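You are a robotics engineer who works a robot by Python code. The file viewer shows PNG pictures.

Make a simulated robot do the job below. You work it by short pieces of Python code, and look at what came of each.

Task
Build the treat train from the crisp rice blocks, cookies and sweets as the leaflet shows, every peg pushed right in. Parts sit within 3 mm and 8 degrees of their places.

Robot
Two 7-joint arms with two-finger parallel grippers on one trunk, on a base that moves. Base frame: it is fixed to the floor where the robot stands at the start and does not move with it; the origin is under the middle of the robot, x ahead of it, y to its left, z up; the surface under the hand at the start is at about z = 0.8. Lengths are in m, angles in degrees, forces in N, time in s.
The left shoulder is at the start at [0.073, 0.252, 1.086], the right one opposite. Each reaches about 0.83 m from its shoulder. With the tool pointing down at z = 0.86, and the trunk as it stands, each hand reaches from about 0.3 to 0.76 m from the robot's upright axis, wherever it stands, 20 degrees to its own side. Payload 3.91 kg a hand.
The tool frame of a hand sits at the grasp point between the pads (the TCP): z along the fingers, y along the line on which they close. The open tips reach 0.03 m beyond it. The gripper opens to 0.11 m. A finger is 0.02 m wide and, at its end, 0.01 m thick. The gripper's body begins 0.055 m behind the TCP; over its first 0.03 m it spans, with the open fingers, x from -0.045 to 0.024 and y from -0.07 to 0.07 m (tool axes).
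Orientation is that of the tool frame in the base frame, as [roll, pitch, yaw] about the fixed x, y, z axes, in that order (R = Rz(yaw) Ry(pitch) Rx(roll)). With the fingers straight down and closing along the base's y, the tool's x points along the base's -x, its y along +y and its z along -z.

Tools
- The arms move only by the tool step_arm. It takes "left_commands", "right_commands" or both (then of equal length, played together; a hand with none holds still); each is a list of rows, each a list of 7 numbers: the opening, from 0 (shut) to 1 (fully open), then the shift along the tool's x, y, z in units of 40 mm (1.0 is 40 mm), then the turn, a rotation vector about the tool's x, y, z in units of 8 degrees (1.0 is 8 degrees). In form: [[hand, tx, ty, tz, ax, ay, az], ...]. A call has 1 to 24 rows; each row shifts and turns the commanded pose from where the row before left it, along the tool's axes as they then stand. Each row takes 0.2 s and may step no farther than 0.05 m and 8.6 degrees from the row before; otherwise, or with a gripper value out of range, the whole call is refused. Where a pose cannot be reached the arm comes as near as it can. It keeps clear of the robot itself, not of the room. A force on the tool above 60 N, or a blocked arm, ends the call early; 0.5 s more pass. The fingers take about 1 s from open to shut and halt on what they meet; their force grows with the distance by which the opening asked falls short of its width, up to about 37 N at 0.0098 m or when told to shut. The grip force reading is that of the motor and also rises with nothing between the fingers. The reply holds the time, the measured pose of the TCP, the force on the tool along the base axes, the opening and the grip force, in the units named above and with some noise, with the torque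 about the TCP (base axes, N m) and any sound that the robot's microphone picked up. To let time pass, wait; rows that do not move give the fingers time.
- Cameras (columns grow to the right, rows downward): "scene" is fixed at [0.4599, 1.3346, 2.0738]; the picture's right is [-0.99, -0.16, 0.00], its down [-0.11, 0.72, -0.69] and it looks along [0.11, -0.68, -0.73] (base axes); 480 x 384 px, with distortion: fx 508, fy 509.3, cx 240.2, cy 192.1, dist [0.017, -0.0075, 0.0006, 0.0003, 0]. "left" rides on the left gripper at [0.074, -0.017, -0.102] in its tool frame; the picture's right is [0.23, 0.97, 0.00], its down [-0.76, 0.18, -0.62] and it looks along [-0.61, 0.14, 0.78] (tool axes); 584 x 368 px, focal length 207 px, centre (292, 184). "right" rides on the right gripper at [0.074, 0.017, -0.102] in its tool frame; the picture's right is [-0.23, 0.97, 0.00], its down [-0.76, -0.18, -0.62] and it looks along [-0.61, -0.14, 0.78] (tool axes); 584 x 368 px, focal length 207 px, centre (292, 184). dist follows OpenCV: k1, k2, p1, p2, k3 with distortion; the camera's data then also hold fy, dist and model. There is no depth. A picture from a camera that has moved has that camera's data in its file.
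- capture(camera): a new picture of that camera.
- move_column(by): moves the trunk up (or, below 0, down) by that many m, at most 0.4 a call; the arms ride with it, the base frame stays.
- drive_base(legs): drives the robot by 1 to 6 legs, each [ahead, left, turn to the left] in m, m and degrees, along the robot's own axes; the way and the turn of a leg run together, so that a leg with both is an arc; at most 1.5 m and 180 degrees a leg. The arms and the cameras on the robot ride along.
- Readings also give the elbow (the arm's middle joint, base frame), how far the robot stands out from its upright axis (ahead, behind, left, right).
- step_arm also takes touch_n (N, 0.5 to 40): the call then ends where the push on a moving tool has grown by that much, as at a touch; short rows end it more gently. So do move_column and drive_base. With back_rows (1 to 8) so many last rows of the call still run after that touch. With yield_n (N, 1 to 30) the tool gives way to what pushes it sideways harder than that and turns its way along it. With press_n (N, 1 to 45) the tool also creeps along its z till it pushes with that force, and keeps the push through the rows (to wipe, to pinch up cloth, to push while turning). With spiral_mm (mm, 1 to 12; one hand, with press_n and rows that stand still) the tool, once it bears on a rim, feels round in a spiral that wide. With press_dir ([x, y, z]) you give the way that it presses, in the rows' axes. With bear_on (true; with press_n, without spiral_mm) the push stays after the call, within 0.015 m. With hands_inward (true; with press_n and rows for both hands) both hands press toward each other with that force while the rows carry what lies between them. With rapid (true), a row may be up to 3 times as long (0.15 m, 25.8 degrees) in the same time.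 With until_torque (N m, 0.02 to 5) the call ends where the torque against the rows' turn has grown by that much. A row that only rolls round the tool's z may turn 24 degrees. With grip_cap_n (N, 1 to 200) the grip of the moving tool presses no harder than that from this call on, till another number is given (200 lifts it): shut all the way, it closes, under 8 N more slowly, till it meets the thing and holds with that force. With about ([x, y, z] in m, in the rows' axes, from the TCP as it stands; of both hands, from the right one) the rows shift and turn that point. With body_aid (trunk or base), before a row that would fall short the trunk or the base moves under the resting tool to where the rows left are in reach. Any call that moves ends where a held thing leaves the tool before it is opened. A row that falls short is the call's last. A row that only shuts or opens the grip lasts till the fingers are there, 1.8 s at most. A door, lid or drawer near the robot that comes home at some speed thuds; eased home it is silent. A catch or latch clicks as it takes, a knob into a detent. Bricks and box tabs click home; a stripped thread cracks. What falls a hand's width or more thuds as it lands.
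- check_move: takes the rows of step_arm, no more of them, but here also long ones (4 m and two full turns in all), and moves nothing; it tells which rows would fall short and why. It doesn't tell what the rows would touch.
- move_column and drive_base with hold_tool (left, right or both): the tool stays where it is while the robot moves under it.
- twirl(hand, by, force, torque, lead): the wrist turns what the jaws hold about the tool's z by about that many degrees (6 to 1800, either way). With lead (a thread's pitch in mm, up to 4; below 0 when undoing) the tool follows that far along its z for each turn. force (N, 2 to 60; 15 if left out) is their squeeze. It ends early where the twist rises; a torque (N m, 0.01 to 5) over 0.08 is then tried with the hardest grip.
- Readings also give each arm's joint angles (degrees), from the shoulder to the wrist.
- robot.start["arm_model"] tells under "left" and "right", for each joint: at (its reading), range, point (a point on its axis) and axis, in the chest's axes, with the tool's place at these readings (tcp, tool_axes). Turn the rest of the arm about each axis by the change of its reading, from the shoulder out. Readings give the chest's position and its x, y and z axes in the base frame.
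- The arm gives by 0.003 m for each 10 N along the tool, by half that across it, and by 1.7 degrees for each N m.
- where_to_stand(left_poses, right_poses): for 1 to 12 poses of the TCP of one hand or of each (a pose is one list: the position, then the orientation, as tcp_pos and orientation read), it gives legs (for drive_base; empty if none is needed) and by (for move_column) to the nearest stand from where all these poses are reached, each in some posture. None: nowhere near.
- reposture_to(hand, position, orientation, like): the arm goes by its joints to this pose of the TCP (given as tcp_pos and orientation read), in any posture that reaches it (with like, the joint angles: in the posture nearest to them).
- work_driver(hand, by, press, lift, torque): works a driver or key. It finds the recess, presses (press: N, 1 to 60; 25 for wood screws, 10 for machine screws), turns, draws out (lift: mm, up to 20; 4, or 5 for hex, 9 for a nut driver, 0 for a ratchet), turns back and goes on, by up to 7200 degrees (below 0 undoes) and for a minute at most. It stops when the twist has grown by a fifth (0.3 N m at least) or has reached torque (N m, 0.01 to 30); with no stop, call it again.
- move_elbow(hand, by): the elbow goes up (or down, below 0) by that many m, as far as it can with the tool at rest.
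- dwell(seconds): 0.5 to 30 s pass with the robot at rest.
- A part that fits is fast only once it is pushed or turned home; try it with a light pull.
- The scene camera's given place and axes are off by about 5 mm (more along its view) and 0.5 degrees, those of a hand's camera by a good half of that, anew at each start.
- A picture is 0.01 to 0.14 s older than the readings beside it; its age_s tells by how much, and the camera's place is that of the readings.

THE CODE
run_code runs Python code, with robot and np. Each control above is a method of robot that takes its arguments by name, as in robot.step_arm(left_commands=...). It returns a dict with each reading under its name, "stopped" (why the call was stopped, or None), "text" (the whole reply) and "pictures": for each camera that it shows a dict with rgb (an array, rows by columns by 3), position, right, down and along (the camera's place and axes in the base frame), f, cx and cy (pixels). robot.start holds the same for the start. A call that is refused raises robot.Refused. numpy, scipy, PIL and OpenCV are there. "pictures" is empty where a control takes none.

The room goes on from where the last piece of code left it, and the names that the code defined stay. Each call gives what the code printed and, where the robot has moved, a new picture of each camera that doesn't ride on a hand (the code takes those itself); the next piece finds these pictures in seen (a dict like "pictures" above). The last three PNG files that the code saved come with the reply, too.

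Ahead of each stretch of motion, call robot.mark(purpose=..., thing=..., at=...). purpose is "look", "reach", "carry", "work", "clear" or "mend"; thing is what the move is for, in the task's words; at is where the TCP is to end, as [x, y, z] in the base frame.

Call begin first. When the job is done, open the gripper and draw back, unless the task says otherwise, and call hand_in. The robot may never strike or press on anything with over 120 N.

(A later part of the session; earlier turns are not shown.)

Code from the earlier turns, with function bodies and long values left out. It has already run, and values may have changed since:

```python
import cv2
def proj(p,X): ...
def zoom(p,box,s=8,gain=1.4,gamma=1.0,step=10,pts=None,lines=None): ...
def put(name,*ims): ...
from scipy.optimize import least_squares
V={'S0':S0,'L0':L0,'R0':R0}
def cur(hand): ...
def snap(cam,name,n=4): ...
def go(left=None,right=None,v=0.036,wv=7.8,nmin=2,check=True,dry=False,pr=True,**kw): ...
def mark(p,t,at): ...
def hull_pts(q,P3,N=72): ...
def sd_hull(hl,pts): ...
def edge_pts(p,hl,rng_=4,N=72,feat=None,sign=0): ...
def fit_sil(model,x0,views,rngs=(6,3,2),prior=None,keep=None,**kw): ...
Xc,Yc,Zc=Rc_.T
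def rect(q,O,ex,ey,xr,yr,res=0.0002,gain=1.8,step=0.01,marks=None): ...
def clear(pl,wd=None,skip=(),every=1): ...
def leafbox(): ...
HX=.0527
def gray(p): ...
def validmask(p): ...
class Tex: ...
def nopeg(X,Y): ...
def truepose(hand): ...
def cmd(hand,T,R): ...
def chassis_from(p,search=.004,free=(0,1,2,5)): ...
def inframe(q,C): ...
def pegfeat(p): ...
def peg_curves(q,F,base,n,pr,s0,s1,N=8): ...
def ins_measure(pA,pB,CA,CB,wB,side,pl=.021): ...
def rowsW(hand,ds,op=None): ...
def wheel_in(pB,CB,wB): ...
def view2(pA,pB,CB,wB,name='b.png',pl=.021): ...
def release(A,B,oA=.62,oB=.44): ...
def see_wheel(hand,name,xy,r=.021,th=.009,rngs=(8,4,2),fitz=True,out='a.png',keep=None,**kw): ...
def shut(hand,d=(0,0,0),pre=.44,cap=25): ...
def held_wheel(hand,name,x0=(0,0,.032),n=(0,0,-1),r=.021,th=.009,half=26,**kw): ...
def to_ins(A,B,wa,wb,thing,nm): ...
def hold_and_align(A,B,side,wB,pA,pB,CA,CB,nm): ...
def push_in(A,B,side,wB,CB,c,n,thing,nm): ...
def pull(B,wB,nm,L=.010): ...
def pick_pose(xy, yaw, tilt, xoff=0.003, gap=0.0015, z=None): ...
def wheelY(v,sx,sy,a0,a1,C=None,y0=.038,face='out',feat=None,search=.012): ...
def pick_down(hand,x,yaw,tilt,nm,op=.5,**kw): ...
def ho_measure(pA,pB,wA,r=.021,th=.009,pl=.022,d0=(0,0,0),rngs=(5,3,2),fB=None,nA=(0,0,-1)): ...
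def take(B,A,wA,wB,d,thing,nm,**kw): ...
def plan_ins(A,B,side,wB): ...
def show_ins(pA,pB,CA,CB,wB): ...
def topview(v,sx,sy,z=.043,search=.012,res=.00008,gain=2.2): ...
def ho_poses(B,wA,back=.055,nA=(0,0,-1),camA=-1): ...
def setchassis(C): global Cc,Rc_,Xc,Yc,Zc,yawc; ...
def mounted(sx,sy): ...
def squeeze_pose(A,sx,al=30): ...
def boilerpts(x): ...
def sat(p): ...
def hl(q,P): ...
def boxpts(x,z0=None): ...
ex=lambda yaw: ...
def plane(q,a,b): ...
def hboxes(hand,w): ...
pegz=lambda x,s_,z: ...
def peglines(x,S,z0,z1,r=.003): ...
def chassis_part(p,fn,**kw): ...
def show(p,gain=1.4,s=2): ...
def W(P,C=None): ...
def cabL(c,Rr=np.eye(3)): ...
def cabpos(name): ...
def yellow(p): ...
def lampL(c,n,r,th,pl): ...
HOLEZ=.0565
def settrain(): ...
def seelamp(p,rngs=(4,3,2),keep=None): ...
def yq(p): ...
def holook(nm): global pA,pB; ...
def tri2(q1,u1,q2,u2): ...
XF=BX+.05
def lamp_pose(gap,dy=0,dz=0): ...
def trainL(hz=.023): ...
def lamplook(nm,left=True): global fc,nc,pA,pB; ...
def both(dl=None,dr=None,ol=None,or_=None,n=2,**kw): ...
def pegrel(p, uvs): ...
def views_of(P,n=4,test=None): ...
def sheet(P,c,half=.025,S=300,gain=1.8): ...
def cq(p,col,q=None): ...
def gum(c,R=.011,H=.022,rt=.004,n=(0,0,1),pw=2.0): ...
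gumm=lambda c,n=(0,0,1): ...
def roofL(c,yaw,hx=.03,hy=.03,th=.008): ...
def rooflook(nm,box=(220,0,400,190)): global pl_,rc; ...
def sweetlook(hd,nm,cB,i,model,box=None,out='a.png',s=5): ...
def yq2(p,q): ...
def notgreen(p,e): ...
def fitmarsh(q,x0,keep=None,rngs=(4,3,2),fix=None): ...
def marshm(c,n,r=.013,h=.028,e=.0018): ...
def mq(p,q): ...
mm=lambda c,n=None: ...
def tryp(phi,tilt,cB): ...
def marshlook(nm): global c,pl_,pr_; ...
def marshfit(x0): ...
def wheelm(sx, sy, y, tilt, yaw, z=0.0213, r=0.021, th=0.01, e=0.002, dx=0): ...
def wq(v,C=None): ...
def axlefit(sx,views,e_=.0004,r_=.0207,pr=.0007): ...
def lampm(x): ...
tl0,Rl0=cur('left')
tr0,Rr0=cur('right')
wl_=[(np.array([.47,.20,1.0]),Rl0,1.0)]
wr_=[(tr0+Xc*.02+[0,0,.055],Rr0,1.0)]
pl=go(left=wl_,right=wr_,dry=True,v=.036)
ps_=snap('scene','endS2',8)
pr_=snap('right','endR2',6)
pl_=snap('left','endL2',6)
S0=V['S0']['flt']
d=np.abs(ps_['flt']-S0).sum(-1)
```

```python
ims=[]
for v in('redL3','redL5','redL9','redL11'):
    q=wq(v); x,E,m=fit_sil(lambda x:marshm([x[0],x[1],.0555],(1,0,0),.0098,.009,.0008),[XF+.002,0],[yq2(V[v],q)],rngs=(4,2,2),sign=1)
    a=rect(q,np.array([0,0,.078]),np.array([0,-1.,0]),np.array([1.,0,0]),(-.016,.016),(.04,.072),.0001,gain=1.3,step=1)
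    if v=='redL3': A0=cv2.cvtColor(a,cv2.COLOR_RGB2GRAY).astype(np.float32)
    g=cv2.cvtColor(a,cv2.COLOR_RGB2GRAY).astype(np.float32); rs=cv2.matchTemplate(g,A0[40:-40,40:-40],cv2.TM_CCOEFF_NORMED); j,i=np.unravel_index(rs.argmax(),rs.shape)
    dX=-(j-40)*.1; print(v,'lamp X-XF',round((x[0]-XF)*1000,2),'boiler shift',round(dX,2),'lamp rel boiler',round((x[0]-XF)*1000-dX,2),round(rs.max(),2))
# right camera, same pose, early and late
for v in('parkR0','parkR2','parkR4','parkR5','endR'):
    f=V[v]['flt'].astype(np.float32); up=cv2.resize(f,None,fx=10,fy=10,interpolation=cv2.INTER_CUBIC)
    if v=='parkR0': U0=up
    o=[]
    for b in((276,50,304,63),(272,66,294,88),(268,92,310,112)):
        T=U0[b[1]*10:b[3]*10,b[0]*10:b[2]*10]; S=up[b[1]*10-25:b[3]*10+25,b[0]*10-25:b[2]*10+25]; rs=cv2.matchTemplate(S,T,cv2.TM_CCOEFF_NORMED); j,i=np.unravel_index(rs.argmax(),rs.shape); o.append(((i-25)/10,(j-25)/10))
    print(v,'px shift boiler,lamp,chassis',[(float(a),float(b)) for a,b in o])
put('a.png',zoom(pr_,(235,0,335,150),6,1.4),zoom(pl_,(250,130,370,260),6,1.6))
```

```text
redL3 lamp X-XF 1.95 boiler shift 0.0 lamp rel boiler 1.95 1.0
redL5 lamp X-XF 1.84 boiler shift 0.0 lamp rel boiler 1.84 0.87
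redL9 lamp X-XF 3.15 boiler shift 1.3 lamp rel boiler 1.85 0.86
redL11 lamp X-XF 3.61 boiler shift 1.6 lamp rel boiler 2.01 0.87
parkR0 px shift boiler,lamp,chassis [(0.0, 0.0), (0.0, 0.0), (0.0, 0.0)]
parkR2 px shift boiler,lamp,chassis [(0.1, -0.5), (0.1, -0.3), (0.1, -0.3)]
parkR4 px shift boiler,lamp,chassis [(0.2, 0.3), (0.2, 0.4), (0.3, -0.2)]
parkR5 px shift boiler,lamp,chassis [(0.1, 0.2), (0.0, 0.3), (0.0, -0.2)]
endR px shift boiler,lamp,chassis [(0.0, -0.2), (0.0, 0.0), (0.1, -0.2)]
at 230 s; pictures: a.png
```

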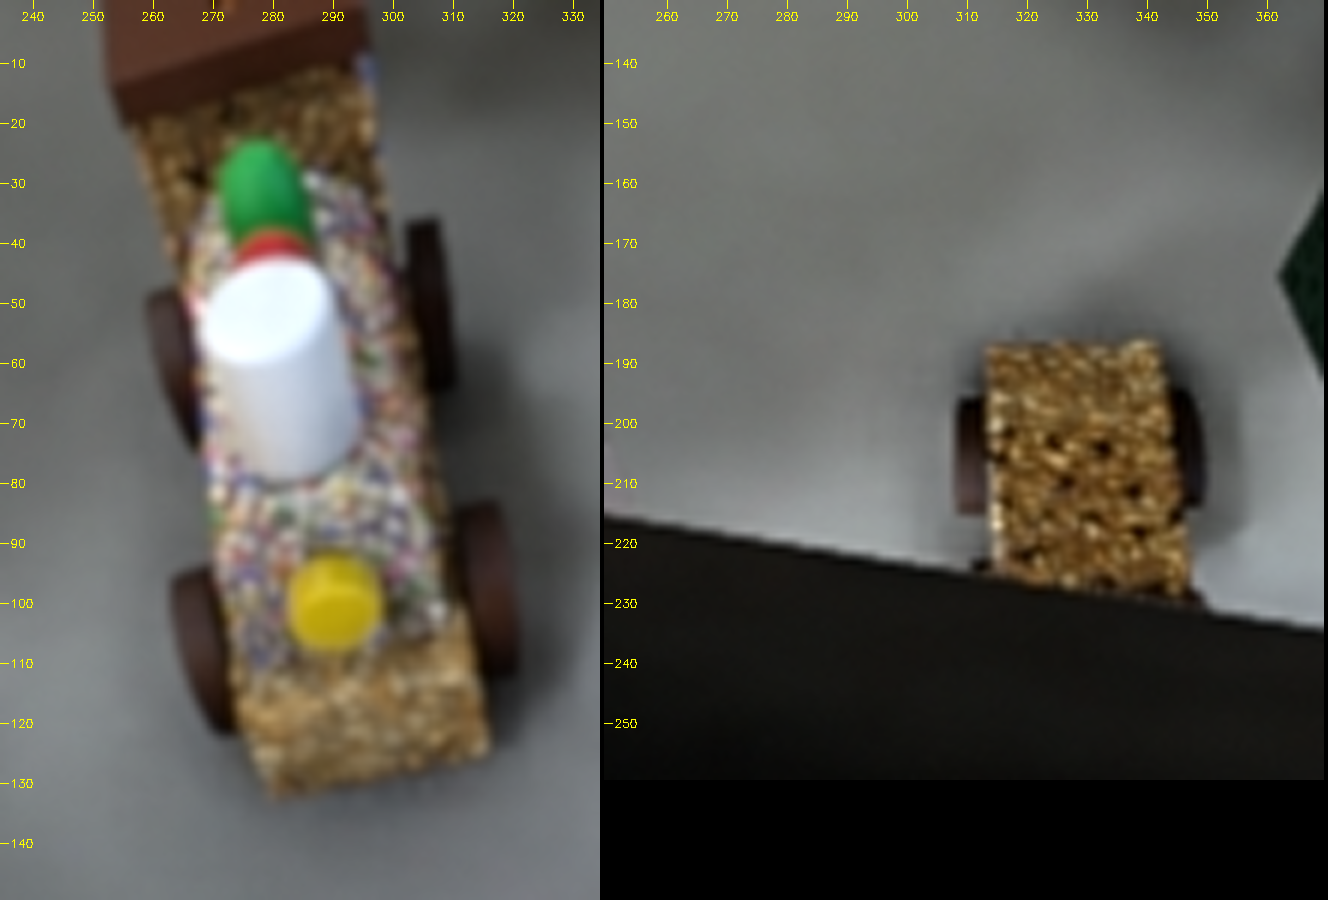

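Request:
hand_in()

```text
Handed in.
```

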